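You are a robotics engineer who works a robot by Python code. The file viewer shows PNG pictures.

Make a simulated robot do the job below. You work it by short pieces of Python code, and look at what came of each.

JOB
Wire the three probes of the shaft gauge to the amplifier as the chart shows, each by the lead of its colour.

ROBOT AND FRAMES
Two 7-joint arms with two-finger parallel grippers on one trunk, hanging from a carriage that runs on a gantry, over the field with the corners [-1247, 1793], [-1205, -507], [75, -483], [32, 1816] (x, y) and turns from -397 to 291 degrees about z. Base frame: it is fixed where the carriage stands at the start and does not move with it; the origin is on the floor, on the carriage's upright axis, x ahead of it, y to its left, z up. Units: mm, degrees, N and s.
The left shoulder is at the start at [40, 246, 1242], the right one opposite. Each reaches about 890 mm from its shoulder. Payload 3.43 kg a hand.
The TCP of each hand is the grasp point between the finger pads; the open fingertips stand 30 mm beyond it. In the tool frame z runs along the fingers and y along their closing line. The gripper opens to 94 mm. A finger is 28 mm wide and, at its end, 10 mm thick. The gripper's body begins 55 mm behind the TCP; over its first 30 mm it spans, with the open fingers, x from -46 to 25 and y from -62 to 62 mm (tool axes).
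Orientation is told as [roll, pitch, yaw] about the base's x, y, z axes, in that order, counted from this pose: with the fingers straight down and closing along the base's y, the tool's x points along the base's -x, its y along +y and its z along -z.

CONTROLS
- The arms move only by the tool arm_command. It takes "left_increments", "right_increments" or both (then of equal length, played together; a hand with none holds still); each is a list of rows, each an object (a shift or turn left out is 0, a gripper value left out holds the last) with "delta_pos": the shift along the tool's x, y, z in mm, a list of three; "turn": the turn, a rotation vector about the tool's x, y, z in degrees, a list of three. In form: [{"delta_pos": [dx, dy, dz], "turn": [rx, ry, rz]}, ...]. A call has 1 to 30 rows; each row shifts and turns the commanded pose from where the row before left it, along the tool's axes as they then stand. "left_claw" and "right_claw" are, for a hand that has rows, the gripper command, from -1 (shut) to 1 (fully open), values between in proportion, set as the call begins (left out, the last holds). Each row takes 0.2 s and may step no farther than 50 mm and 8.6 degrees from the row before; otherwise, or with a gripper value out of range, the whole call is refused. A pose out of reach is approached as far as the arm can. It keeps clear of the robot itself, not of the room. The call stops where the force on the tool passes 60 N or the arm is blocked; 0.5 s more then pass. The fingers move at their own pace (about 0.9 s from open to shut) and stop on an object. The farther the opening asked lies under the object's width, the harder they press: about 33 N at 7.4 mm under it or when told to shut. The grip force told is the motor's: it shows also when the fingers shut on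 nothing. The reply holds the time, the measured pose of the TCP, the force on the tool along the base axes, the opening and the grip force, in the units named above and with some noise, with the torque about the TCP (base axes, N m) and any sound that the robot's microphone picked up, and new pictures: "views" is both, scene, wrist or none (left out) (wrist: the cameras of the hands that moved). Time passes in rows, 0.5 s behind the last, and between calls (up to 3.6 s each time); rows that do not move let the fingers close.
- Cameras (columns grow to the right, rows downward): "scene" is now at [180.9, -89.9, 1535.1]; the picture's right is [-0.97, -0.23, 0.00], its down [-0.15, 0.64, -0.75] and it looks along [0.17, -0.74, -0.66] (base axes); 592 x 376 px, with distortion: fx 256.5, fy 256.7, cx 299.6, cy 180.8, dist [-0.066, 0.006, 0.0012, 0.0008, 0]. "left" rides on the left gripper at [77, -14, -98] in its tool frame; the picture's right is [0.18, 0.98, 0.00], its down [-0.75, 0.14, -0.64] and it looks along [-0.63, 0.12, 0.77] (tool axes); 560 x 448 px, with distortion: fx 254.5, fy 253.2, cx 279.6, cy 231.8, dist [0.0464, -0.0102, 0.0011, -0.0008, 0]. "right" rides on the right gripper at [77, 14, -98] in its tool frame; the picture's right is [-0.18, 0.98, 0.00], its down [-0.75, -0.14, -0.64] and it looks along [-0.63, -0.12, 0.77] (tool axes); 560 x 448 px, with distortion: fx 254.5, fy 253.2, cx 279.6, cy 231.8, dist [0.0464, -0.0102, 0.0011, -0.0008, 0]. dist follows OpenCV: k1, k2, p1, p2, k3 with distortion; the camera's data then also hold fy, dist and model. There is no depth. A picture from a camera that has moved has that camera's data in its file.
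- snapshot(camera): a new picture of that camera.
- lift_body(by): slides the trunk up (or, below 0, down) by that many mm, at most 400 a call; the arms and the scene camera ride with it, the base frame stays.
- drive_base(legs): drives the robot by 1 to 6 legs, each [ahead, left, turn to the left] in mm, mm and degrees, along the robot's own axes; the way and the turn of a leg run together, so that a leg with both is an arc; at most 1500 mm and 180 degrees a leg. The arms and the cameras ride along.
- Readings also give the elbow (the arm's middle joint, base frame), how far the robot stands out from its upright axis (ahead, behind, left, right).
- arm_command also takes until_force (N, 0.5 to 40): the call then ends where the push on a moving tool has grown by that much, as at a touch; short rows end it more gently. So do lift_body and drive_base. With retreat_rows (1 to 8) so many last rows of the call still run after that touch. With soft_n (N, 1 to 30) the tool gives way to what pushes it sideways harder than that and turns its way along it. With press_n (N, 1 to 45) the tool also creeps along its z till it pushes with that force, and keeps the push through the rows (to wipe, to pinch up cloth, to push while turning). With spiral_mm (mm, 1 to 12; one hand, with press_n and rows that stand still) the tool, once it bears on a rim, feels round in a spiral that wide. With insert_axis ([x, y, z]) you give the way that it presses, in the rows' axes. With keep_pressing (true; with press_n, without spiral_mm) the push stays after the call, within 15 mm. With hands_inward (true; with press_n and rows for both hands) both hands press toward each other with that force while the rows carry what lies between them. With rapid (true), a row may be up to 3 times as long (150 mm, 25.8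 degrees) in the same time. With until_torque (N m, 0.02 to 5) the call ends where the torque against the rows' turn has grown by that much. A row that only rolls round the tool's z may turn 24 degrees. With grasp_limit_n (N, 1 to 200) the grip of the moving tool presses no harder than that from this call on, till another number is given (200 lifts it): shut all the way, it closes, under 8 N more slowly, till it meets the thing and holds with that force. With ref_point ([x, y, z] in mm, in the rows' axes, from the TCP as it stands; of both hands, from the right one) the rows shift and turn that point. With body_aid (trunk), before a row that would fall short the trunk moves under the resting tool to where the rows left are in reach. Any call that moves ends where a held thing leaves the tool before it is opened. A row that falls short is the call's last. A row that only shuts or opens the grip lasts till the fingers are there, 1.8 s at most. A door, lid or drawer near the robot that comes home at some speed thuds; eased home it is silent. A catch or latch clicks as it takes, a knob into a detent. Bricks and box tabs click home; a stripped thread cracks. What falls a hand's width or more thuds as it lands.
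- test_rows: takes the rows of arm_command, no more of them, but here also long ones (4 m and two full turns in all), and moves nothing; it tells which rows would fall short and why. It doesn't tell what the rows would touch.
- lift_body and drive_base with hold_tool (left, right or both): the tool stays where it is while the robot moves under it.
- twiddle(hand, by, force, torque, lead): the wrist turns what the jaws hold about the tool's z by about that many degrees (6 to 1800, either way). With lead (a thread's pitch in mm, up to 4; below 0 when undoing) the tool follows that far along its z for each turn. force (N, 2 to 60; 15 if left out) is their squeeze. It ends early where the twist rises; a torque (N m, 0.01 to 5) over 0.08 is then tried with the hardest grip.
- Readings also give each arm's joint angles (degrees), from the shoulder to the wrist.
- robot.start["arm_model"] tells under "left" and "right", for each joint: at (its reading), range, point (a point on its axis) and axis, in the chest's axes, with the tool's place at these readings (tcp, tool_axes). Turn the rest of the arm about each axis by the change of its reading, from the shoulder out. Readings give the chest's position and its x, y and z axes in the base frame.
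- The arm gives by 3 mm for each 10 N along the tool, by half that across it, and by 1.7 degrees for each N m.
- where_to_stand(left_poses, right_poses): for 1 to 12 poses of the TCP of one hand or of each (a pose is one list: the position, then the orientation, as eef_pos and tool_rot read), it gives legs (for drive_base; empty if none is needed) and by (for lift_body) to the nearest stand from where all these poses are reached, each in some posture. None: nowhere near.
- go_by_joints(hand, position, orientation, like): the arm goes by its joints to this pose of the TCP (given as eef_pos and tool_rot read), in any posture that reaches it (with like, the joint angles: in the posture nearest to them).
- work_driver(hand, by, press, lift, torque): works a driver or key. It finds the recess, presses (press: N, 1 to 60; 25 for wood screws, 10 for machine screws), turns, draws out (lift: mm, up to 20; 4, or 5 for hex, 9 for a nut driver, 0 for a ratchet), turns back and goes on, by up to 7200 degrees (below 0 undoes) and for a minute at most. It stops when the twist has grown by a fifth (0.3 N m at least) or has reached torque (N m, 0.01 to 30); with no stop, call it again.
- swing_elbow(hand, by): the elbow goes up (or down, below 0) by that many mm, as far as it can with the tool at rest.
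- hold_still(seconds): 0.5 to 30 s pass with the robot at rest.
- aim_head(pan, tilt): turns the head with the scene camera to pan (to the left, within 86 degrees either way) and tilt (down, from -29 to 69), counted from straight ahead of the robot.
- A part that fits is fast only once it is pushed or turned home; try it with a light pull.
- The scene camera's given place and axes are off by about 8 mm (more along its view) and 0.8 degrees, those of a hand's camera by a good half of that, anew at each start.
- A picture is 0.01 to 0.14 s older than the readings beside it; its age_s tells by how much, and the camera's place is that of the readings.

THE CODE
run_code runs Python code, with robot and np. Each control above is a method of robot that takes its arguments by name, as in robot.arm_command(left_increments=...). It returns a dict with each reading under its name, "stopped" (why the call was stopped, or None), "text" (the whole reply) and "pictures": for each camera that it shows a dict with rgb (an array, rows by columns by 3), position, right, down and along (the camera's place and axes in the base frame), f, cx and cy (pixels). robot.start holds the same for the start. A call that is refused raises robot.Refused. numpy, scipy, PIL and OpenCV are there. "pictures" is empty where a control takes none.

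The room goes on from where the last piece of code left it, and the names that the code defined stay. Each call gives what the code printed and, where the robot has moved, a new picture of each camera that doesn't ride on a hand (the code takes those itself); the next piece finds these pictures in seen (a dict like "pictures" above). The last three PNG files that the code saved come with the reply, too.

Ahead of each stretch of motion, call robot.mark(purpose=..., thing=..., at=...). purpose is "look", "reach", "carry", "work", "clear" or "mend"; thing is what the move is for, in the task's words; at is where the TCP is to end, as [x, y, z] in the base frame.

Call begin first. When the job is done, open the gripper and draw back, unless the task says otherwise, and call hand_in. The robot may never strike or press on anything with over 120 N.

Request:
begin()

```text
The code runs in /workdir/runs/start0.
t: 0.0
left_eef_pos: [320.9, -11.8, 1263.2]
left_tool_rot: [0.0, 0.0, 0.0]
left_force: [-1.0, -0.4, 0.6]
left_torque: [0.01, 0.0, 0.01]
left_grip_width: 93.9
left_finger_force: 0.1
left_joint angles: [146.4, 11.4, -97.3, 108.0, -74.0, 53.6, -169.0]
left_elbow: [229.6, 282.1, 1520.3]
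right_eef_pos: [345.2, -526.4, 1191.6]
right_tool_rot: [0.1, 0.0, 0.0]
right_force: [1.0, 0.6, 0.7]
right_torque: [-0.04, 0.0, -0.02]
right_grip_width: 94.0
right_finger_force: 0.0
right_joint angles: [5.9, 127.4, -1.4, 106.2, -83.6, 37.1, 105.9]
right_elbow: [50.3, -518.4, 1449.3]
trunk travel left (down, up): [-395.0, 386.0]
robot x, y, heading: [0.6, 1.5, 0.1]
stands out: [393.0, 94.0, 343.0, 593.0]
chest position: [-0.3, -0.1, 1242.6]
chest axes: [[1.0, 0.0, 0.0], [0.0, 1.0, 0.0], [0.0, 0.0, 1.0]]
head pan, tilt: [-76.9, 41.0]
at 0 s; pictures: scene
```

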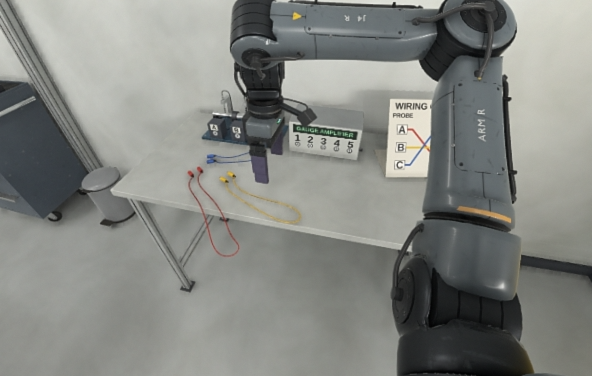

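```python
from PIL import Image
print(robot.start.keys())
for k,v in robot.start.items():
    if k not in ('pictures','text'): print(k, v)
p=robot.start['pictures']['scene']
print({k:v for k,v in p.items() if k!='rgb'})
def save(p,name,scale=2,box=None):
    im=Image.fromarray(np.asarray(p['rgb']).astype(np.uint8))
    if box: im=im.crop(box)
    im=im.resize((int(im.width*scale),int(im.height*scale)),Image.LANCZOS)
    im.save(name)
save(p,'s.png',3)
r=robot.snapshot(camera='right'); print(r.keys()); pr=r['pictures']['right']; save(pr,'r.png',2)
l=robot.snapshot(camera='left'); pl=l['pictures']['left']; save(pl,'l.png',2)
print({k:v for k,v in pr.items() if k!='rgb'})
```

```text
dict_keys(['stopped', 'text', 't', 'left_eef_pos', 'left_tool_rot', 'left_force', 'left_torque', 'left_grip_width', 'left_finger_force', 'left_joint angles', 'left_elbow', 'right_eef_pos', 'right_tool_rot', 'right_force', 'right_torque', 'right_grip_width', 'right_finger_force', 'right_joint angles', 'right_elbow', 'trunk travel left (down, up)', 'robot x, y, heading', 'stands out', 'chest position', 'chest axes', 'head pan, tilt', 'pictures', 'arm_model'])
stopped None
t 0.0
left_eef_pos [320.9, -11.8, 1263.2]
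left_tool_rot [0.0, 0.0, 0.0]
left_force [-1.0, -0.4, 0.6]
left_torque [0.01, 0.0, 0.01]
left_grip_width 93.9
left_finger_force 0.1
left_joint angles [146.4, 11.4, -97.3, 108.0, -74.0, 53.6, -169.0]
left_elbow [229.6, 282.1, 1520.3]
right_eef_pos [345.2, -526.4, 1191.6]
right_tool_rot [0.1, 0.0, 0.0]
right_force [1.0, 0.6, 0.7]
right_torque [-0.04, 0.0, -0.02]
right_grip_width 94.0
right_finger_force 0.0
right_joint angles [5.9, 127.4, -1.4, 106.2, -83.6, 37.1, 105.9]
right_elbow [50.3, -518.4, 1449.3]
trunk travel left (down, up) [-395.0, 386.0]
robot x, y, heading [0.6, 1.5, 0.1]
stands out [393.0, 94.0, 343.0, 593.0]
chest position [-0.3, -0.1, 1242.6]
chest axes [[1.0, 0.0, 0.0], [0.0, 1.0, 0.0], [0.0, 0.0, 1.0]]
head pan, tilt [-76.9, 41.0]
arm_model {'left': {'at': [146.36, 11.37, -97.26, 108.02, -73.96, 53.61, -168.99], 'range': [[-66.0, 170.0], [-23.0, 147.0], [-147.0, 147.0], [2.0, 144.0], [-84.0, 84.0], [-115.0, 115.0], [-172.0, 172.0]], 'point': [[40.0, 173.2, 0.0], [40.0, 246.2, 0.0], [95.2, 266.2, 83.0], [230.7, 282.6, 279.5], [258.8, 0.0, 258.1], [320.6, -12.0, 211.8], [320.6, -12.0, 156.8]], 'axis': [[0.0, -1.0, 0.0], [-0.8326, 0.0, 0.5539], [-0.5431, -0.1972, -0.8162], [0.8121, 0.1239, -0.5703], [-0.5825, 0.1134, -0.8049], [0.1908, 0.9816, 0.0002], [0.0002, -0.0002, 1.0]], 'slides': [False, False, False, False, False, False, False], 'tcp': [320.5, -11.9, 21.8], 'tool_axes': [[-1.0, -0.0003, 0.0002], [-0.0003, 1.0, 0.0002], [-0.0002, 0.0002, -1.0]]}, 'right': {'at': [5.95, 127.42, -1.42, 106.22, -83.65, 37.14, 105.87], 'range': [[-66.0, 170.0], [-23.0, 147.0], [-147.0, 147.0], [2.0, 144.0], [-84.0, 84.0], [-115.0, 115.0], [-172.0, 172.0]], 'point': [[40.0, -173.2, 0.0], [40.0, -246.2, 0.0], [33.6, -326.9, 61.5], [49.8, -515.7, 207.4], [332.4, -481.0, 201.3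], [345.3, -526.4, 139.0], [345.3, -526.4, 84.0]], 'axis': [[0.0, -1.0, 0.0], [-0.9946, 0.0, -0.1036], [-0.063, -0.7942, 0.6044], [-0.0576, 0.6075, 0.7922], [0.2179, -0.7668, 0.6038], [0.9619, 0.2733, 0.0], [0.0, 0.0, -1.0]], 'slides': [False, False, False, False, False, False, False], 'tcp': [345.3, -526.4, -51.0], 'tool_axes': [[-1.0, 0.0001, 0.0], [0.0001, 1.0, 0.0], [0.0, 0.0, -1.0]]}}
{'position': array([ 180.9,  -89.9, 1535.1]), 'right': array([-0.9739, -0.2269,  0.    ]), 'down': array([-0.1488,  0.6389, -0.7548]), 'along': array([ 0.1713, -0.7351, -0.656 ]), 'f': 256.5, 'cx': 299.6, 'cy': 180.8, 'fy': 256.7, 'dist': array([-0.066 ,  0.006 ,  0.0012,  0.0008,  0.    ]), 'model': 'radial', 'age_s': 0.028}
dict_keys(['stopped', 'text', 'taken', 'pictures'])
{'position': array([ 268.6, -511. , 1288.1]), 'right': array([ 0.1853,  0.9827, -0.0014]), 'down': array([ 0.7525, -0.141 ,  0.6433]), 'along': array([ 0.6319, -0.1202, -0.7656]), 'f': 254.5, 'cx': 279.6, 'cy': 231.8, 'fy': 253.2, 'dist': array([ 0.0464, -0.0102,  0.0011, -0.0008,  0.    ]), 'model': 'radial', 'age_s': 0.041}
at 0 s; pictures: s.png, r.png, l.png
```

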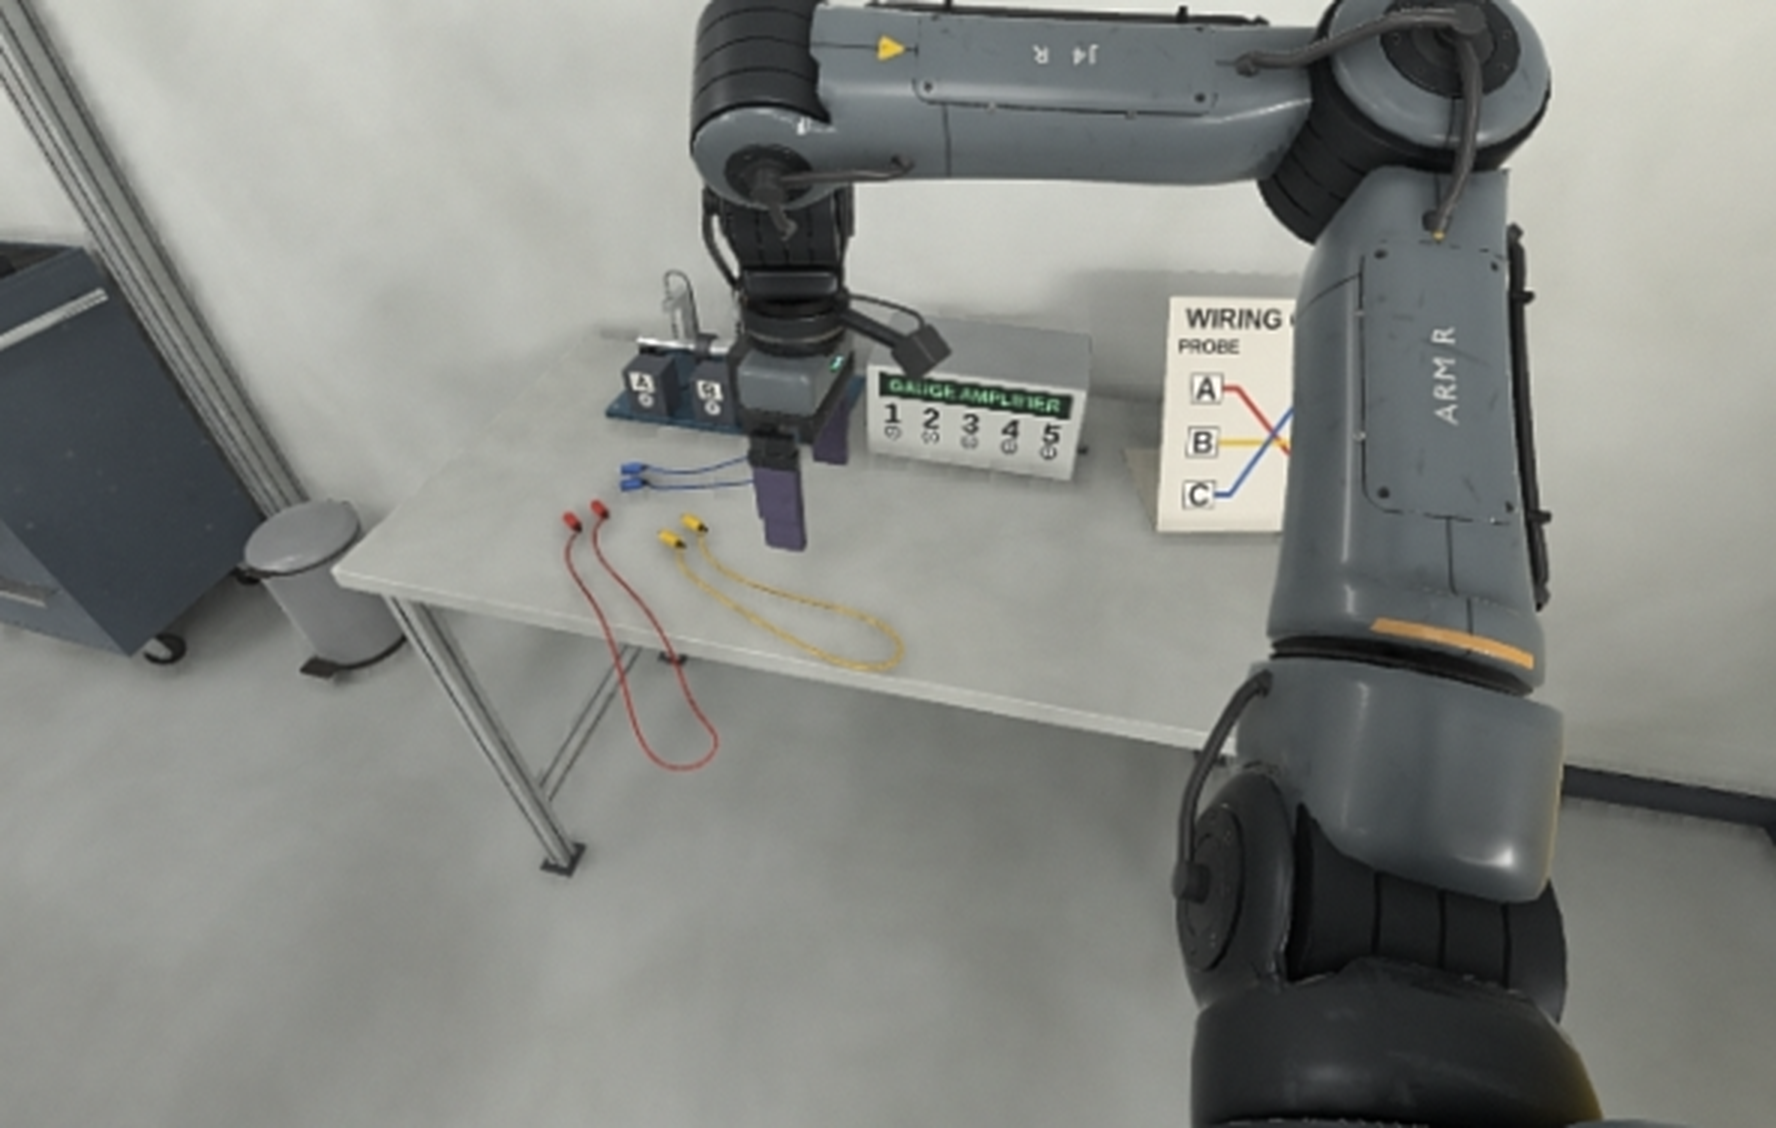

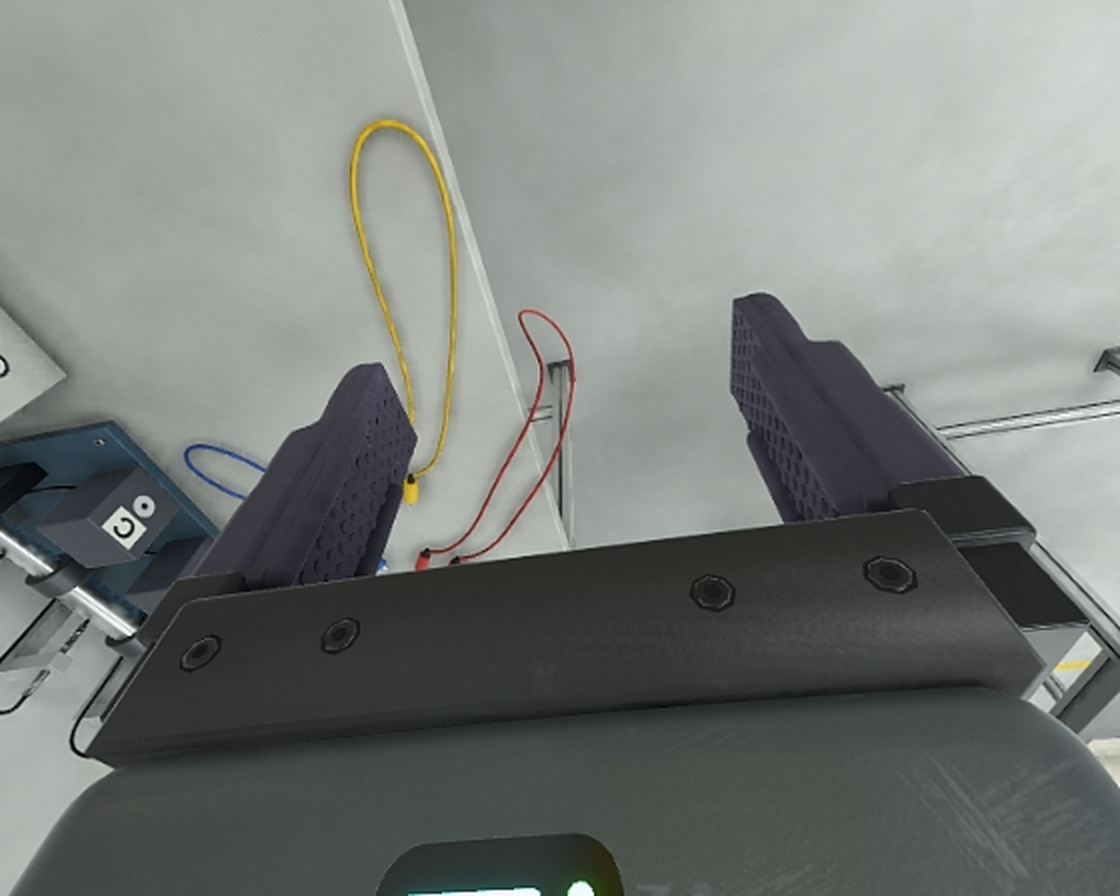

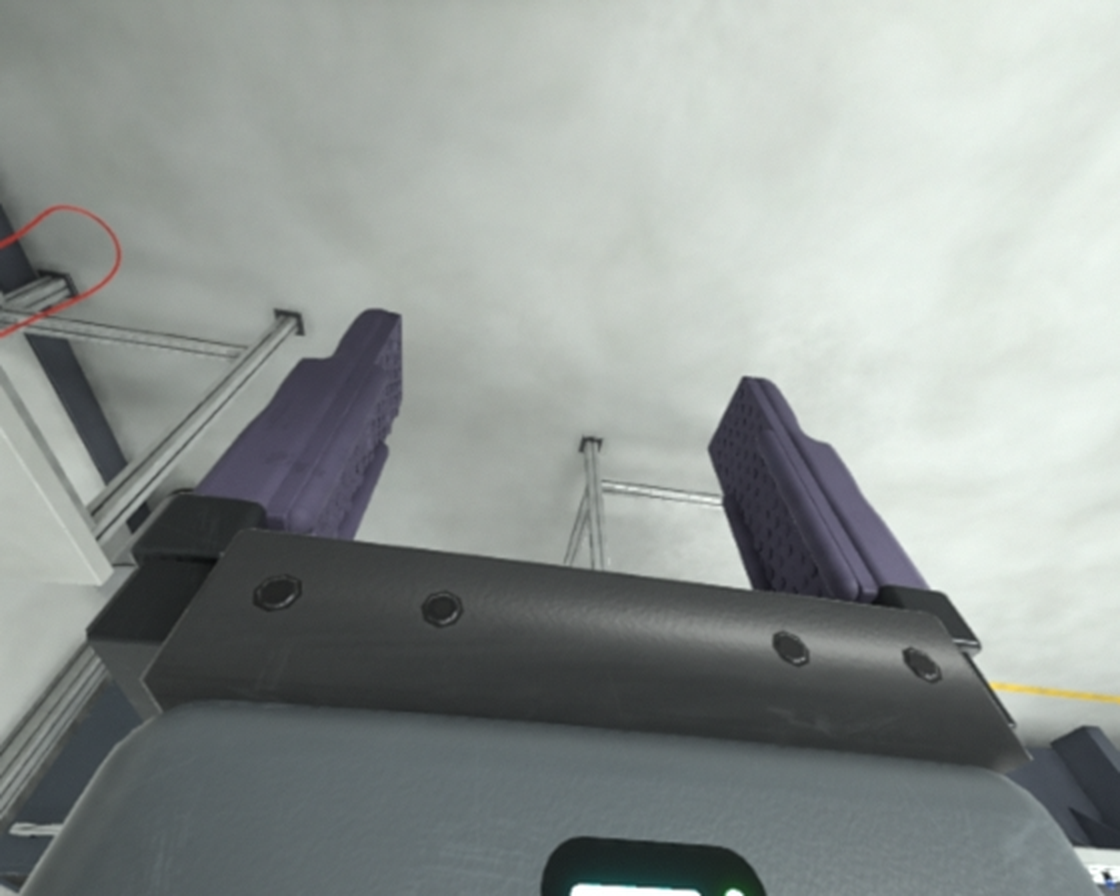

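```python
import cv2
from scipy.spatial.transform import Rotation as Rot
np.set_printoptions(precision=2,suppress=True)
def Kof(p): return np.array([[p['f'],0,p['cx']],[0,p.get('fy',p['f']),p['cy']],[0,0,1.]])
def Rc(p): return np.array([p['right'],p['down'],p['along']]).T
def ray(p,uv):
    n=cv2.undistortPoints(np.array([[uv]],float),Kof(p),np.array(p['dist'],float))[0,0]
    d=Rc(p)@np.array([n[0],n[1],1.]); return np.array(p['position'],float), d/np.linalg.norm(d)
def onz(p,uv,z):
    o,d=ray(p,uv); return o+d*(z-o[2])/d[2]
def onplane(p,uv,p0,n):
    o,d=ray(p,uv); return o+d*((np.array(p0)-o)@n)/(d@n)
def proj(p,X):
    X=np.atleast_2d(np.array(X,float)); c=np.linalg.solve(Rc(p),(X-p['position']).T).T
    uv,_=cv2.projectPoints(c,np.zeros(3),np.zeros(3),Kof(p),np.array(p['dist'],float)); return uv[:,0]
def tri(obs):
    A=np.zeros((3,3));b=np.zeros(3);rs=[]
    for p,uv in obs:
        o,d=ray(p,uv);M=np.eye(3)-np.outer(d,d);A+=M;b+=M@o;rs.append((o,M))
    X=np.linalg.solve(A,b); return X,[round(float(np.linalg.norm(M@(X-o))),1) for o,M in rs]
S0=p; R0=pr
print('yellow loop end',tri([(S0,(901/3,650/3)),(R0,(385/2,122/2))]))
print('yellow plug',tri([(S0,(670/3,538/3)),(R0,(411/2,490/2))]))
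print('red plug',tri([(S0,(602/3,515/3)),(R0,(426/2,552/2))]))
print('amp corner',tri([(S0,(868/3,451/3)),(R0,(66/2,375/2))]))
save(S0,'s.png',8,(170,80,380,230))
```

```text
yellow loop end (array([ 297.1 , -623.18,  908.43]), [5.5, 5.5])
yellow plug (array([ 626.69, -746.41,  884.98]), [14.2, 14.2])
red plug (array([ 747.08, -778.27,  871.85]), [16.6, 16.6])
amp corner (array([ 390.85, -859.37,  990.05]), [9.0, 9.0])
at 0 s; pictures: s.png
```

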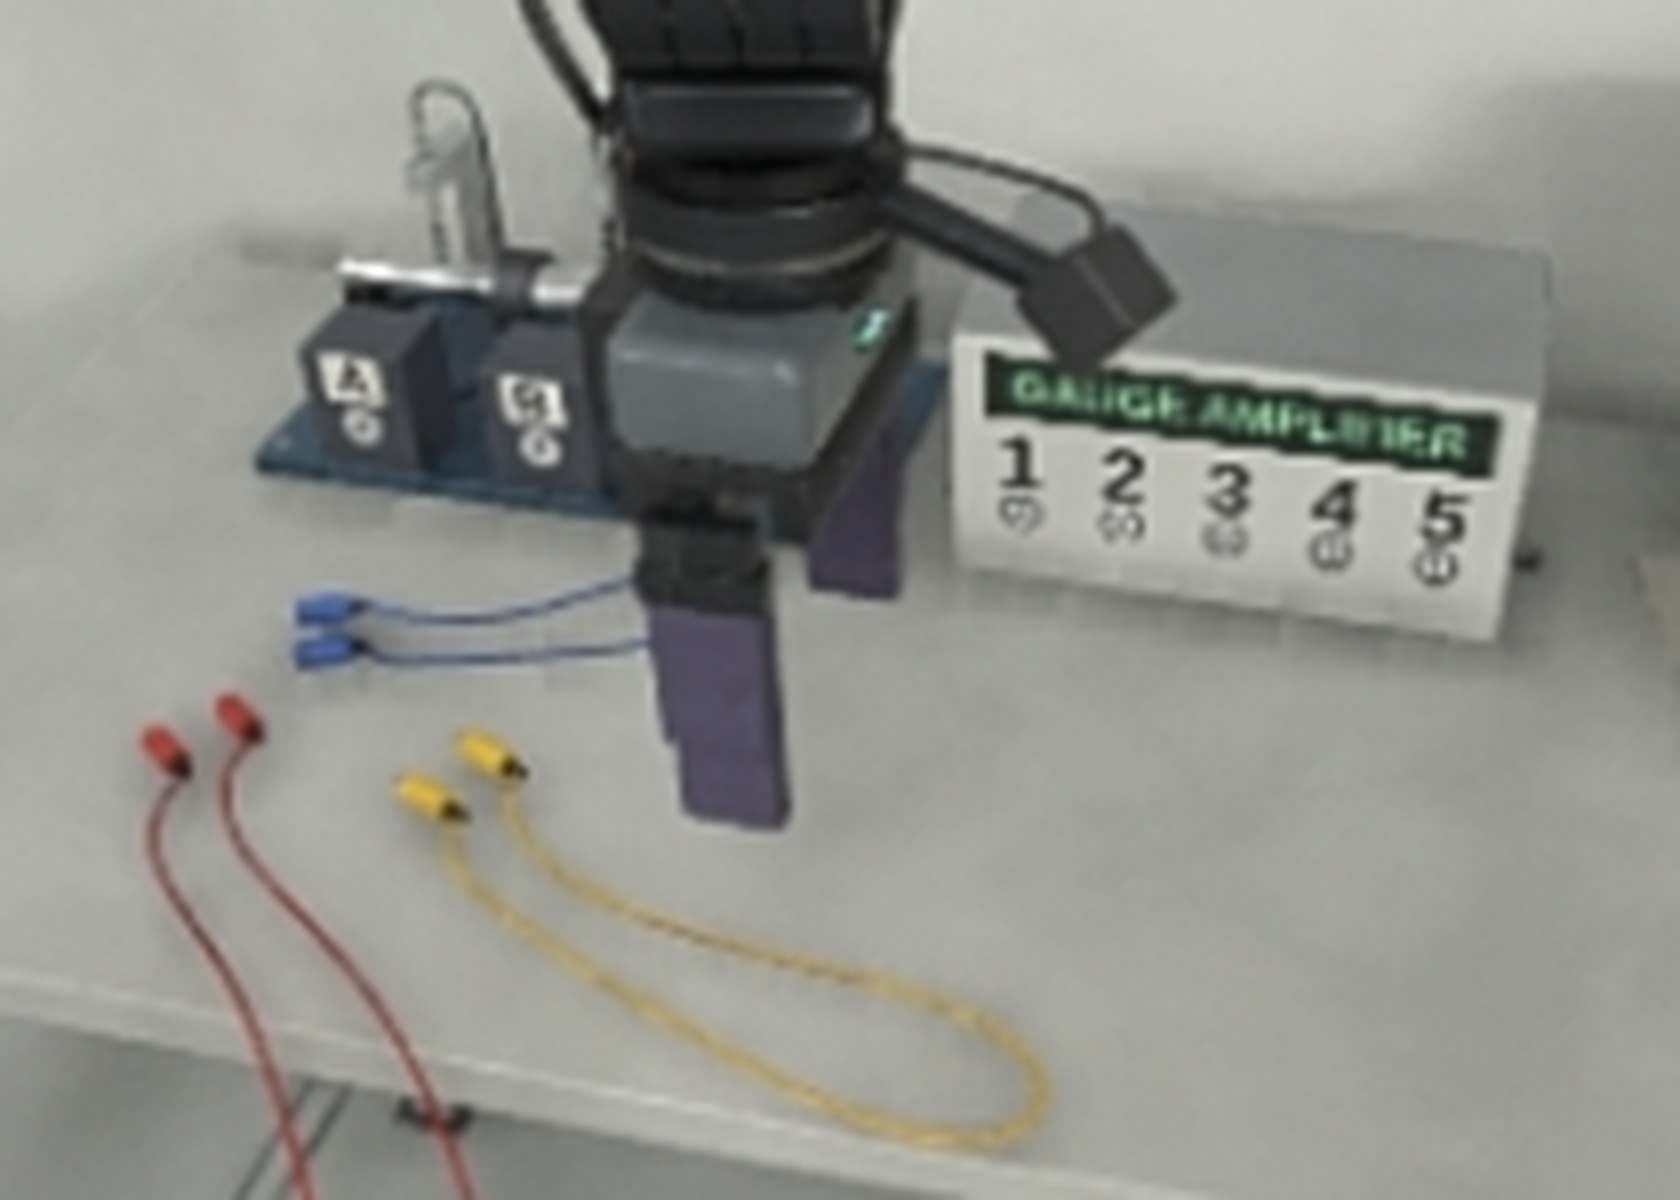

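```python
pts={'table front-left corner':(335,570),'table edge r':(1235,738),'table far-left':(620,315),'gauge base FL':(607,415),'gauge base FR':(812,443),'amp FL':(868,453),'amp FR':(1072,479),'chart FL':(1157,531),'chart edge':(1280,532),
'blue1':(632,468),'blue2':(632,484),'red1':(572,521),'red2':(599,509),'yel1':(670,538),'yel2':(693,522),'yel loop':(901,650)}
for z in (850,900):
  print(z)
  for k,v in pts.items(): print(k,onz(S0,(v[0]/3,v[1]/3),z))
  print('R table edge',onz(R0,(392/2,0),z),onz(R0,(565/2,548/2),z))
  print('R base corner',onz(R0,(112/2,421/2),z),'amp',onz(R0,(66/2,375/2),z),'yel',onz(R0,(411/2,490/2),z),onz(R0,(385/2,122/2),z))
print('leg',onz(S0,(562/3,858/3),0), onz(pl,(288/2,320/2),0), onz(R0,(558/2,368/2),0))
```

```text
850
table front-left corner [1090.63 -630.06  850.  ]
table edge r [ -60.03 -630.49  850.  ]
table far-left [ 1098.07 -1435.83   850.  ]
gauge base FL [  919.   -1067.09   850.  ]
gauge base FR [  549.9  -1061.92   850.  ]
amp FL [  455.36 -1054.76   850.  ]
amp FR [  138.94 -1058.47   850.  ]
chart FL [  15.7  -962.81  850.  ]
chart edge [ -155.05 -1000.87   850.  ]
blue1 [ 800.76 -934.79  850.  ]
blue2 [ 780.63 -897.06  850.  ]
red1 [ 822.89 -797.67  850.  ]
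red2 [ 798.74 -831.18  850.  ]
yel1 [ 668.43 -795.35  850.  ]
yel2 [ 651.96 -834.61  850.  ]
yel loop [ 313.79 -671.42  850.  ]
R table edge [ 237.34 -611.68  850.  ] [ 773.63 -599.11  850.  ]
R base corner [  489.32 -1018.23   850.  ] amp [  434.35 -1020.34   850.  ] yel [ 638.05 -757.79  850.  ] [ 295.29 -641.96  850.  ]
900
table front-left corner [1024.24 -590.64  900.  ]
table edge r [ -42.44 -591.04  900.  ]
table far-left [ 1031.14 -1337.6    900.  ]
gauge base FL [ 865.13 -995.77  900.  ]
gauge base FR [ 522.97 -990.98  900.  ]
amp FL [ 435.33 -984.34  900.  ]
amp FR [ 142.   -987.78  900.  ]
chart FL [  27.75 -899.1   900.  ]
chart edge [-130.54 -934.38  900.  ]
blue1 [ 755.52 -873.13  900.  ]
blue2 [ 736.86 -838.15  900.  ]
red1 [ 776.04 -746.02  900.  ]
red2 [ 753.65 -777.08  900.  ]
yel1 [ 632.84 -743.86  900.  ]
yel2 [ 617.58 -780.26  900.  ]
yel loop [ 304.09 -628.98  900.  ]
R table edge [ 240.91 -600.19  900.  ] [ 715.99 -589.05  900.  ]
R base corner [ 464.13 -960.34  900.  ] amp [ 415.43 -962.21  900.  ] yel [ 595.88 -729.62  900.  ] [ 292.24 -627.02  900.  ]
leg [1042.51 -666.68    0.  ] [ 984.81 -656.21    0.  ] [ 979.6  -650.27    0.  ]
at 0 s; pictures: none, as the robot has not moved
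```

```python
from scipy.optimize import least_squares
AM=robot.start['arm_model']
D0=np.diag([-1.,1,-1])
def RofO(o): return Rot.from_euler('xyz',o,degrees=True).as_matrix()@D0
def OofR(R): return Rot.from_matrix(R@D0).as_euler('xyz',degrees=True)
def fk(hand,q,allp=False):
    m=AM[hand];R=np.eye(3);t=np.zeros(3);P=[]
    for i in range(7):
        a=np.array(m['axis'][i]);a=a/np.linalg.norm(a);c=np.array(m['point'][i])
        P.append(R@c+t)
        Ri=Rot.from_rotvec(a*np.radians(q[i]-m['at'][i])).as_matrix()
        t=t+R@(c-Ri@c);R=R@Ri
    pos=R@np.array(m['tcp'])+t; RR=R@np.array(m['tool_axes']).T
    return (pos,RR,P) if allp else (pos,RR)
L=[[600,-750,905,0,-30,-10],[770,-750,905,0,-30,-40],[760,-880,905,0,-30,0],[830,-990,940,0,-30,-90],[590,-990,940,0,-30,-90],[400,-990,940,0,-30,-90],[180,-990,940,0,-30,-90]]
w=robot.where_to_stand(left_poses=L); print(w)
for P in L: print(P,robot.where_to_stand(left_poses=[P])['text'])
save(R0,'r.png',8,(0,180,290,320))
```

```text
{'stopped': None, 'text': 'legs: [[71.6, -483.2, 0.0], [0.0, 0.0, -90.0]]\nby: 0.0', 'legs': [[71.6, -483.2, 0.0], [0.0, 0.0, -90.0]], 'by': 0.0, 'pictures': {}}
[600, -750, 905, 0, -30, -10] legs: [[65.9, -483.3, 0.0], [0.0, 0.0, -30.0]]
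by: 0.0
[770, -750, 905, 0, -30, -40] legs: [[70.0, -394.4, 0.0], [0.0, 0.0, -60.0]]
by: -100.0
[760, -880, 905, 0, -30, 0] legs: [[71.1, -455.6, 0.0], [0.0, 0.0, -90.0]]
by: 0.0
[830, -990, 940, 0, -30, -90] legs: [[71.6, -483.2, 0.0], [0.0, 0.0, -90.0]]
by: -100.0
[590, -990, 940, 0, -30, -90] legs: [[70.0, -394.4, 0.0], [0.0, 0.0, -90.0]]
by: 0.0
[400, -990, 940, 0, -30, -90] legs: [[71.1, -455.6, 0.0], [0.0, 0.0, -60.0]]
by: 0.0
[180, -990, 940, 0, -30, -90] legs: [[0.0, -450.0, 0.0], [0.0, 0.0, -60.0]]
by: 0.0
at 0 s; pictures: scene
```

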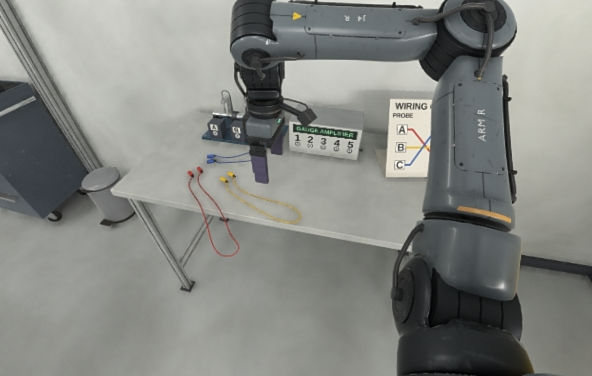

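```python
def ik(hand,pos,R,chest,head,q0,reg=0.02):
    Rz=Rot.from_euler('z',head,degrees=True).as_matrix()
    pc=Rz.T@(np.array(pos,float)-chest);Rcst=Rz.T@R
    rg=np.array(AM[hand]['range']);q0=np.clip(np.array(q0,float),rg[:,0]+1,rg[:,1]-1)
    def f(q):
        p_,R_=fk(hand,q)
        return np.r_[p_-pc,300*Rot.from_matrix(R_@Rcst.T).as_rotvec(),reg*(q-q0)]
    s=least_squares(f,q0,bounds=(rg[:,0],rg[:,1]),max_nfev=100)
    p_,R_,P=fk(hand,s.x,True)
    return s.x,np.linalg.norm(s.fun[:6]),[Rz@x+chest for x in P]
qL=robot.start['left_joint angles']
m=AM['left'];P=np.array(m['point'])
print(np.linalg.norm(P[3]-P[1]),np.linalg.norm(P[4]-P[3]),np.linalg.norm(P[5]-P[4]),np.linalg.norm(P[5]-m['tcp']))
for st in [(65,-478,1242,-90),(65,-478,1142,-90),(65,-478,1242,-105),(65,-478,1142,-105)]:
  print(st)
  for Pz in L:
    q,e,PP=ik('left',Pz[:3],RofO(Pz[3:]),np.array(st[:3],float),st[3],qL)
    print(Pz,q.round(0),round(e,1),'elbow',PP[3].round(0))
save(R0,'r.png',5,(0,180,290,320))
```

```text
340.3111811269209 284.7987535085082 78.14684894479113 190.00005263157166
(65, -478, 1242, -90)
[600, -750, 905, 0, -30, -10] [  22.   94.  -46.  129.  -84.  -39. -148.] 0.5 elbow [ 651. -538. 1251.]
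[770, -750, 905, 0, -30, -40] [ -65.  147.  -58.  104.   39.  -19. -172.] 23.5 elbow [ 518. -770. 1341.]
[760, -880, 905, 0, -30, 0] [ 118.   73. -147.   83.  -66.  -19. -171.] 0.0 elbow [ 631. -630. 1273.]
[830, -990, 940, 0, -30, -90] [ 110.   58. -147.  112.  -81.  -58. -172.] 357.5 elbow [ 588. -711. 1285.]
[590, -990, 940, 0, -30, -90] [ 118.   46. -147.  125.  -71.  -45. -172.] 216.0 elbow [ 544. -749. 1333.]
[400, -990, 940, 0, -30, -90] [ 122.   30. -147.  126.  -55.  -33. -172.] 111.4 elbow [ 465. -789. 1380.]
[180, -990, 940, 0, -30, -90] [ 124.    6. -147.  115.  -35.  -17. -172.] 0.9 elbow [ 332. -813. 1410.]
(65, -478, 1142, -90)
[600, -750, 905, 0, -30, -10] [ 129.   83. -147.  123.  -84.  -32. -150.] 104.3 elbow [ 646. -579. 1158.]
[770, -750, 905, 0, -30, -40] [ 127.   87. -147.  115.  -84.  -48. -172.] 183.3 elbow [ 649. -560. 1141.]
[760, -880, 905, 0, -30, 0] [ 136.   76. -147.   87.  -83.  -20. -172.] 7.2 elbow [ 636. -605. 1194.]
[830, -990, 940, 0, -30, -90] [ 123.   60. -147.  117.  -84.  -52. -172.] 362.4 elbow [ 598. -685. 1220.]
[590, -990, 940, 0, -30, -90] [ 133.   50. -147.  132.  -76.  -36. -172.] 218.0 elbow [ 558. -705. 1283.]
[400, -990, 940, 0, -30, -90] [ 139.   32. -147.  132.  -56.  -21. -172.] 110.7 elbow [ 476. -734. 1347.]
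[180, -990, 940, 0, -30, -90] [ 139.   10. -144.  120.  -38.   -5. -172.] 0.0 elbow [ 351. -760. 1378.]
(65, -478, 1242, -105)
[600, -750, 905, 0, -30, -10] [  91.  123. -113.  134.  -84.  -45. -161.] 0.0 elbow [ 623. -502. 1227.]
[770, -750, 905, 0, -30, -40] [ -66.  134.  -73.  106.   47.  -22. -172.] 29.6 elbow [ 498. -840. 1320.]
[760, -880, 905, 0, -30, 0] [  37.  105.  -71.   92.  -61.  -19. -172.] 0.1 elbow [ 623. -641. 1293.]
[830, -990, 940, 0, -30, -90] [ 104.   78. -147.  111.  -84.  -69. -172.] 363.9 elbow [ 585. -753. 1238.]
[590, -990, 940, 0, -30, -90] [ 117.   73. -147.  131.  -84.  -55. -172.] 215.6 elbow [ 569. -776. 1272.]
[400, -990, 940, 0, -30, -90] [ 123.   59. -147.  137.  -72.  -42. -172.] 106.4 elbow [ 518. -822. 1324.]
[180, -990, 940, 0, -30, -90] [ 121.   33. -143.  127.  -52.  -28. -172.] 0.0 elbow [ 389. -881. 1370.]
(65, -478, 1142, -105)
[600, -750, 905, 0, -30, -10] [  62.  128.  -76.  143.  -84.  -25. -155.] 0.0 elbow [ 610. -501. 1234.]
[770, -750, 905, 0, -30, -40] [ -66.  141.  -90.  109.   65.  -16. -172.] 25.7 elbow [ 466. -856. 1241.]
[760, -880, 905, 0, -30, 0] [  33.  114.  -57.   97.  -70.  -12. -172.] 0.1 elbow [ 614. -618. 1246.]
[830, -990, 940, 0, -30, -90] [ 113.   79. -147.  110.  -84.  -66. -172.] 384.2 elbow [ 588. -749. 1151.]
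[590, -990, 940, 0, -30, -90] [ 131.   71. -147.  132.  -84.  -44. -172.] 231.3 elbow [ 567. -771. 1205.]
[400, -990, 940, 0, -30, -90] [ 144.   63. -147.  144.  -80.  -28. -172.] 104.5 elbow [ 545. -774. 1263.]
[180, -990, 940, 0, -30, -90] [ 131.   40. -132.  131.  -65.  -15. -172.] 0.0 elbow [ 431. -845. 1306.]
at 0 s; pictures: r.png
```

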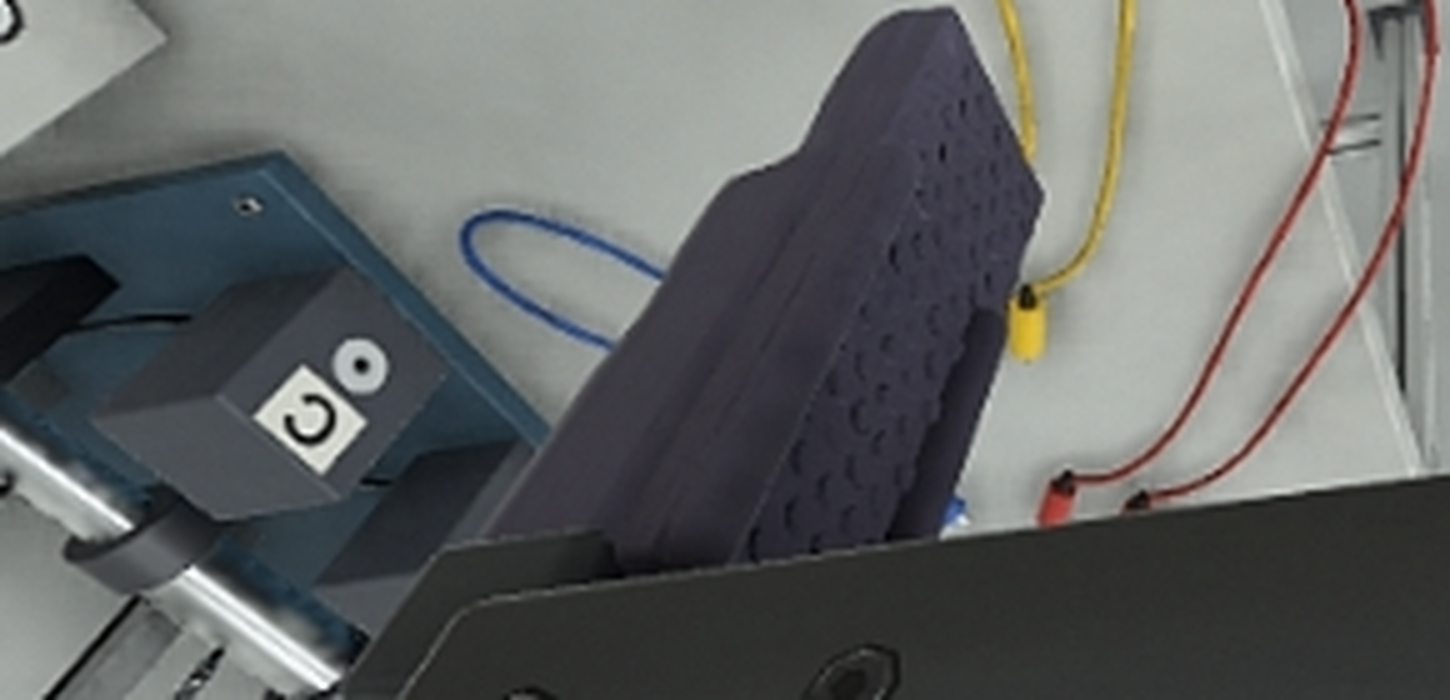

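```python
import time
def mkchain(hand):
    m=AM[hand]
    A=np.array(m['axis']);A/=np.linalg.norm(A,axis=1)[:,None]
    Ks=[np.array([[0,-a[2],a[1]],[a[2],0,-a[0]],[-a[1],a[0],0]]) for a in A]
    T=np.array(m['tool_axes']).T;u,_,v=np.linalg.svd(T)
    return dict(A=A,K=Ks,K2=[k@k for k in Ks],C=np.array(m['point']),at=np.array(m['at']),tcp=np.array(m['tcp']),T=u@v,rg=np.array(m['range']))
CH={h:mkchain(h) for h in ('left','right')}
I3=np.eye(3)
def fkj(hand,q):
    c=CH[hand];R=I3;t=np.zeros(3);P=np.zeros((7,3));W=np.zeros((7,3));d=np.radians(np.array(q)-c['at'])
    for i in range(7):
        P[i]=R@c['C'][i]+t;W[i]=R@c['A'][i]
        Ri=I3+np.sin(d[i])*c['K'][i]+(1-np.cos(d[i]))*c['K2'][i]
        t=t+R@(c['C'][i]-Ri@c['C'][i]);R=R@Ri
    pos=R@c['tcp']+t
    return pos,R@c['T'],P,W
def ik2(hand,pos,R,st,q0,it=60,center=0.15):
    chest=np.array(st[:3],float);Rz=Rot.from_euler('z',st[3],degrees=True).as_matrix()
    pc=Rz.T@(np.array(pos,float)-chest);Rt=Rz.T@R
    rg=CH[hand]['rg'];q=np.array(q0,float);mid=rg.mean(1);hw=(rg[:,1]-rg[:,0])/2
    for k in range(it):
        p_,R_,P,W=fkj(hand,q)
        e=np.r_[pc-p_,200*Rot.from_matrix(Rt@R_.T).as_rotvec()]
        J=np.r_[np.cross(W,p_-P).T,200*W.T]*np.pi/180
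        Ji=J.T@np.linalg.inv(J@J.T+0.02*np.eye(6))
        dq=Ji@e
        if k<it-6:
            u=(q-mid)/hw; dq=dq+(np.eye(7)-Ji@J)@(-center*60*u**3*100/hw)
        mx=np.abs(dq).max()
        if mx>20:dq*=20/mx
        q=np.clip(q+dq,rg[:,0],rg[:,1])
    return q,np.linalg.norm(e),(Rz@P.T).T+chest
rng=np.random.default_rng(0)
def allik(hand,Pz,st,n=14):
    out=[];rg=CH[hand]['rg']
    for i in range(n):
        q,e,PP=ik2(hand,Pz[:3],RofO(Pz[3:]),st,rng.uniform(rg[:,0],rg[:,1]),it=100)
        if e<1 and all(np.abs(q-o[0]).max()>25 for o in out): out.append((q,PP))
    return out
t0=time.time()
for st in [(65,-478,1242,-90)]:
  for Pz in L:
    print(Pz)
    for q,PP in allik('left',Pz,st,24): print('   ',q.round(0),'elbow',PP[3].round(0))
print(time.time()-t0)
```

```text
[600, -750, 905, 0, -30, -10]
    [ 107.   -9.  131.  133.   22.  -25. -114.] elbow [ 280. -847. 1322.]
    [ -28.  117.  -14.  131.  -59.  -32. -142.] elbow [ 616. -614. 1359.]
    [  16.   94.  -41.  129.  -84.  -39. -148.] elbow [ 651. -540. 1253.]
    [ -26.   17.   31.  133.    5. -102.   56.] elbow [ 427. -403.  943.]
[770, -750, 905, 0, -30, -40]
    [137.  42. 126. 109.  21. -15. 171.] elbow [ 558. -691. 1400.]
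    [-42.  49.  58. 103. -72. -40. 106.] elbow [ 583. -393. 1080.]
    [ 11.   9.  63. 108.  30. -92. -45.] elbow [ 390. -597.  920.]
    [ 43. 113. -83. 108. -29. -17. 136.] elbow [ 634. -449. 1323.]
    [ 15.   6.  74. 109.  -9. -92. -18.] elbow [ 375. -616.  922.]
    [  90.   19.  108.  105.   63.  -33. -160.] elbow [ 450. -829. 1233.]
[760, -880, 905, 0, -30, 0]
    [  5.  35.  22.  90.  23. -97.  42.] elbow [ 514. -571.  974.]
    [ 79.   1.  97.  86.  53.  -7. -82.] elbow [ 346. -850. 1176.]
    [  6.  32.  31.  91. -11. -96.  67.] elbow [ 504. -573.  967.]
[830, -990, 940, 0, -30, -90]
    [-63. 113.  12.  52. -11.  36. 107.] elbow [ 620. -658. 1278.]
    [ 45.  35.  61.  48. -30. -85. -37.] elbow [ 526. -716. 1068.]
    [ 53.  59.   8.  19. -69. -39.  16.] elbow [ 603. -675. 1164.]
    [ 51.  31.  56.  50.  23. -86. -84.] elbow [ 507. -744. 1079.]
    [ 79.  71. -90.  37. -54.  21.  63.] elbow [ 621. -656. 1216.]
[590, -990, 940, 0, -30, -90]
    [122.  15. 140. 100.  40.  -6. 158.] elbow [ 420. -803. 1394.]
    [  29.   -2.   49.  102.   -5. -100.  -44.] elbow [ 322. -702.  956.]
    [-38. 108.  11. 101. -32.  -3. 113.] elbow [ 631. -611. 1310.]
    [ 54.  83. -63.  98. -52. -11.  99.] elbow [ 645. -580. 1214.]
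    [  26.    3.   38.  101.   28. -101.  -65.] elbow [ 348. -687.  949.]
[400, -990, 940, 0, -30, -90]
    [ 70.  68. -78. 115. -63. -30. 128.] elbow [ 614. -665. 1195.]
    [  10.    4.    4.  118.   36. -100.  -39.] elbow [ 340. -607.  915.]
    [-55. 126.  30. 118. -36. -20. 142.] elbow [ 577. -706. 1341.]
[180, -990, 940, 0, -30, -90]
    [ 16.  10. -30. 116.  10. -99.  22.] elbow [ 356. -635.  926.]
    [  94.   30. -106.  112.  -71.  -32.  170.] elbow [ 454. -827. 1252.]
2.591526508331299
at 0 s; pictures: none, as the robot has not moved
```

```python
def snap(cam,n=1):
    ps=[robot.snapshot(camera=cam)['pictures'][cam] for i in range(n)]
    q=dict(ps[-1]); q['rgb']=np.mean([np.asarray(x['rgb'],float) for x in ps],0)
    for k in ('position','right','down','along'): q[k]=np.mean([x[k] for x in ps],0)
    return q
t0=time.time()
R0=snap('right',8); S0=snap('scene',8); L0=snap('left',2);print(time.time()-t0)
save(R0,'r.png',14,(180,225,250,295))
save(S0,'s.png',14,(175,140,255,195))
```

```text
7.128136396408081
at 0 s; pictures: r.png, s.png
```

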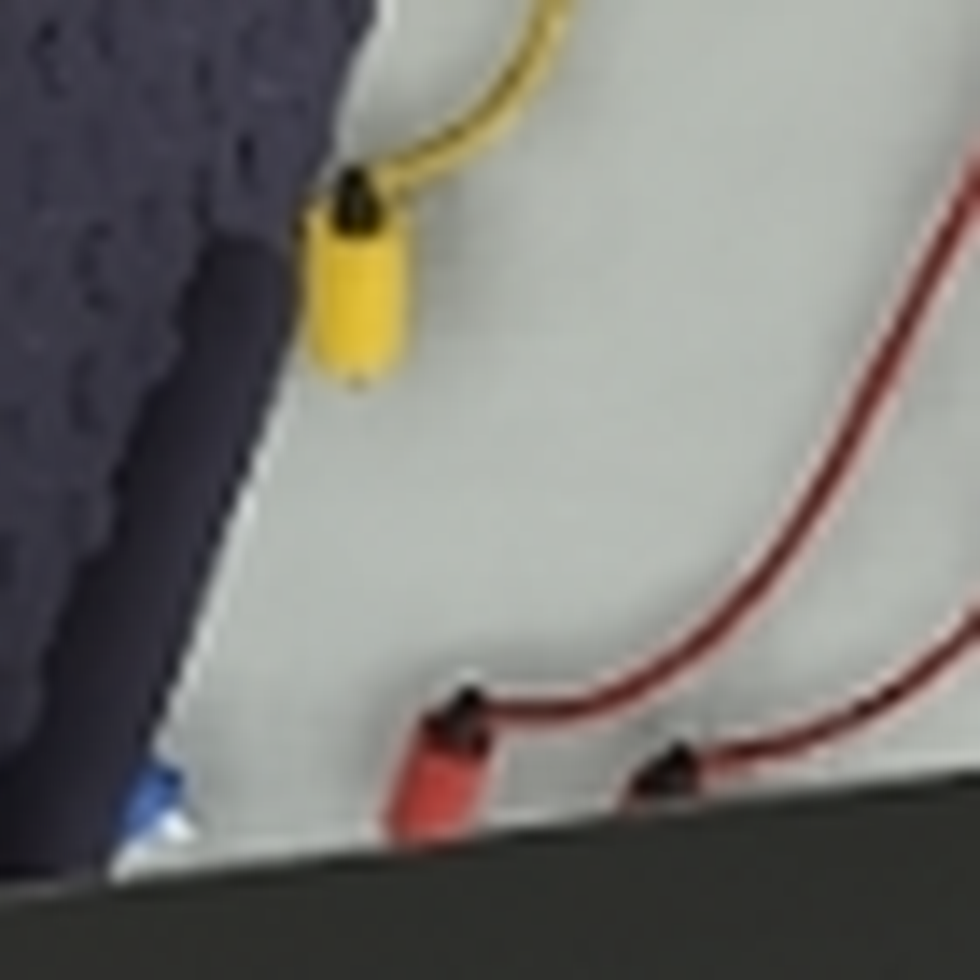

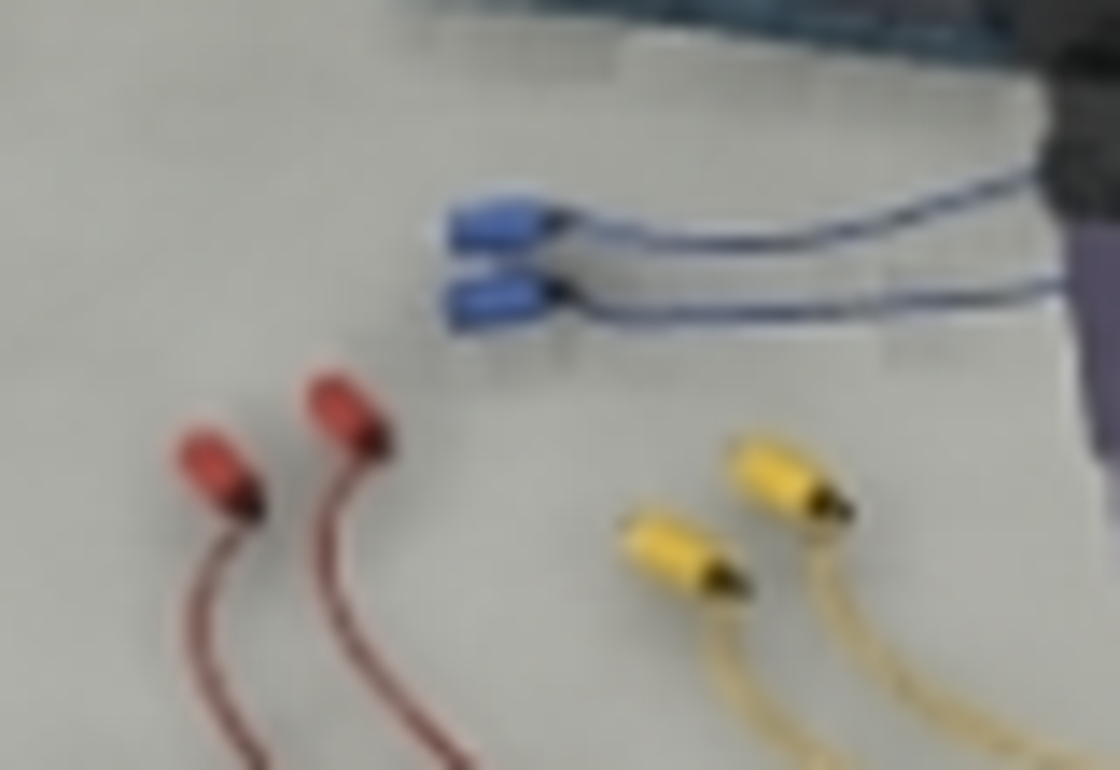

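```python
ZT=875
def s14(u,v): return (175+u/14-.5,140+v/14-.5)
PL={}
for k,a,b in [('b1',(550,220),(448,230)),('b2',(550,292),(445,305)),('r1',(240,495),(190,445)),('r2',(370,435),(322,385)),('y1',(715,572),(635,530)),('y2',(820,498),(740,455))]:
    A=onz(S0,s14(*a),ZT+8);B=onz(S0,s14(*b),ZT+8);d=B-A
    PL[k]=((A+B)/2,np.degrees(np.arctan2(d[1],d[0])));print(k,PL[k],np.linalg.norm(d))
def path(Pa,Pb,n=8):
    return [np.array(Pa)+(np.array(Pb)-np.array(Pa))*s+np.array([0,0,60*np.sin(np.pi*s),0,0,0]) for s in np.linspace(0,1,n)]
PG=[[v[0][0]-20,v[0][1]+20,ZT+35,0,-30,v[1]] for v in PL.values()]
PS=[[x,-985,ZT+65,0,-30,-90] for x in (800,680,560,390,180)]
hub=[620,-860,ZT+110,0,-30,-60]
def score(hand,st):
    best=None;rg=CH[hand]['rg']
    for q0,_ in allik(hand,hub,st,8):
        mg=1e9;ze=1e9;bad=0;qs=[]
        for T in [PG[0],PG[2],PG[4],PS[0],PS[2],PS[4]]:
            q=q0
            for Pz in path(hub,T,5)[1:]:
                q,e,PP=ik2(hand,Pz[:3],RofO(Pz[3:]),st,q,it=18)
                bad+=e>2; mg=min(mg,(q-rg[:,0]).min(),(rg[:,1]-q).min());ze=min(ze,PP[3][2])
            qs.append(q.round(0))
        c=(-bad,round(mg,1),round(ze),q0.round(0).tolist())
        if ze>1020 and (best is None or c[:2]>best[:2]):best=c
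    return best
t0=time.time()
for z in (1242,1330,1420):
    for h in (-75,-90,-110,-130): print('left',z,h,score('left',(65,-478,z,h)))
    for h in (0,20,40): print('right',z,h,score('right',(65,-478,z,h)))
print(time.time()-t0)
```

```text
b1 (array([ 774.78, -896.56,  883.  ]), np.float64(22.38886729329694)) 31.790624802935593
b2 (array([ 756.22, -860.95,  883.  ]), np.float64(24.82518388157323)) 31.755596041871424
r1 (array([ 797.47, -766.33,  883.  ]), np.float64(-32.551381966612574)) 32.19991512717704
r2 (array([ 774.02, -800.45,  883.  ]), np.float64(-34.661677829235344)) 32.347300147617425
y1 (array([ 648.75, -763.5 ,  883.  ]), np.float64(-20.907636808091628)) 32.50208716026618
y2 (array([ 633.76, -800.79,  883.  ]), np.float64(-22.498356051536284)) 33.588517683019425
left 1242 -75 (np.int64(-5), np.float64(0.0), 1149, [75.0, 76.0, -76.0, 111.0, -70.0, -26.0, 134.0])
left 1242 -90 (np.int64(-7), np.float64(0.0), 1143, [29.0, 108.0, -47.0, 123.0, -49.0, -19.0, 140.0])
left 1242 -110 (np.int64(-15), np.float64(0.0), 1076, [-66.0, 39.0, 83.0, 126.0, -82.0, -27.0, 119.0])
left 1242 -130 (np.int64(-8), np.float64(0.0), 1176, [-6.0, 133.0, -122.0, 125.0, 48.0, -11.0, 144.0])
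right 1242 0 (np.int64(-13), np.float64(0.0), 1238, [117.0, 37.0, -136.0, 97.0, -72.0, -9.0, -154.0])
right 1242 20 (np.int64(-7), np.float64(0.0), 1191, [102.0, -22.0, 109.0, 118.0, 43.0, -4.0, -105.0])
right 1242 40 (np.int64(-5), np.float64(0.0), 1162, [123.0, 12.0, 115.0, 129.0, 22.0, -10.0, -126.0])
left 1330 -75 (np.int64(-1), np.float64(0.0), 1192, [43.0, 72.0, -53.0, 106.0, -60.0, -34.0, 123.0])
left 1330 -90 (np.int64(-3), np.float64(0.0), 1112, [-35.0, 64.0, 33.0, 115.0, -66.0, -39.0, 116.0])
left 1330 -110 (np.int64(-4), np.float64(0.0), 1204, [34.0, 125.0, -96.0, 124.0, -8.0, -22.0, 132.0])
left 1330 -130 (np.int64(-7), np.float64(0.0), 1213, [0.0, 119.0, -123.0, 118.0, 45.0, -20.0, 143.0])
right 1330 0 (np.int64(-12), np.float64(0.0), 1241, [102.0, 38.0, -130.0, 91.0, -69.0, -19.0, -156.0])
right 1330 20 (np.int64(-2), np.float64(0.0), 1207, [101.0, -16.0, 125.0, 113.0, 27.0, -9.0, -101.0])
right 1330 40 (np.int64(-3), np.float64(0.0), 1169, [87.0, 5.0, 111.0, 121.0, 43.0, -23.0, -105.0])
left 1420 -75 (np.int64(-1), np.float64(19.9), 1082, [6.0, -2.0, 29.0, 100.0, -12.0, -76.0, -3.0])
left 1420 -90 (np.int64(0), np.float64(12.4), 1124, [-23.0, 39.0, 28.0, 106.0, -56.0, -51.0, 83.0])
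left 1420 -110 (np.int64(0), np.float64(14.0), 1116, [-40.0, 17.0, 61.0, 110.0, -59.0, -46.0, 73.0])
left 1420 -130 (np.int64(-5), np.float64(0.0), 1264, [1.0, 103.0, -122.0, 108.0, 46.0, -28.0, 146.0])
right 1420 0 (np.int64(-1), np.float64(11.7), 1102, [17.0, 25.0, -23.0, 88.0, 25.0, -89.0, 54.0])
right 1420 20 (np.int64(-2), np.float64(0.0), 1090, [-10.0, 29.0, 7.0, 104.0, 26.0, -90.0, 53.0])
right 1420 40 (np.int64(-1), np.float64(0.0), 1085, [-27.0, 12.0, 41.0, 112.0, 20.0, -86.0, 47.0])
7.3752601146698
at 0 s; pictures: none, as the robot has not moved
```

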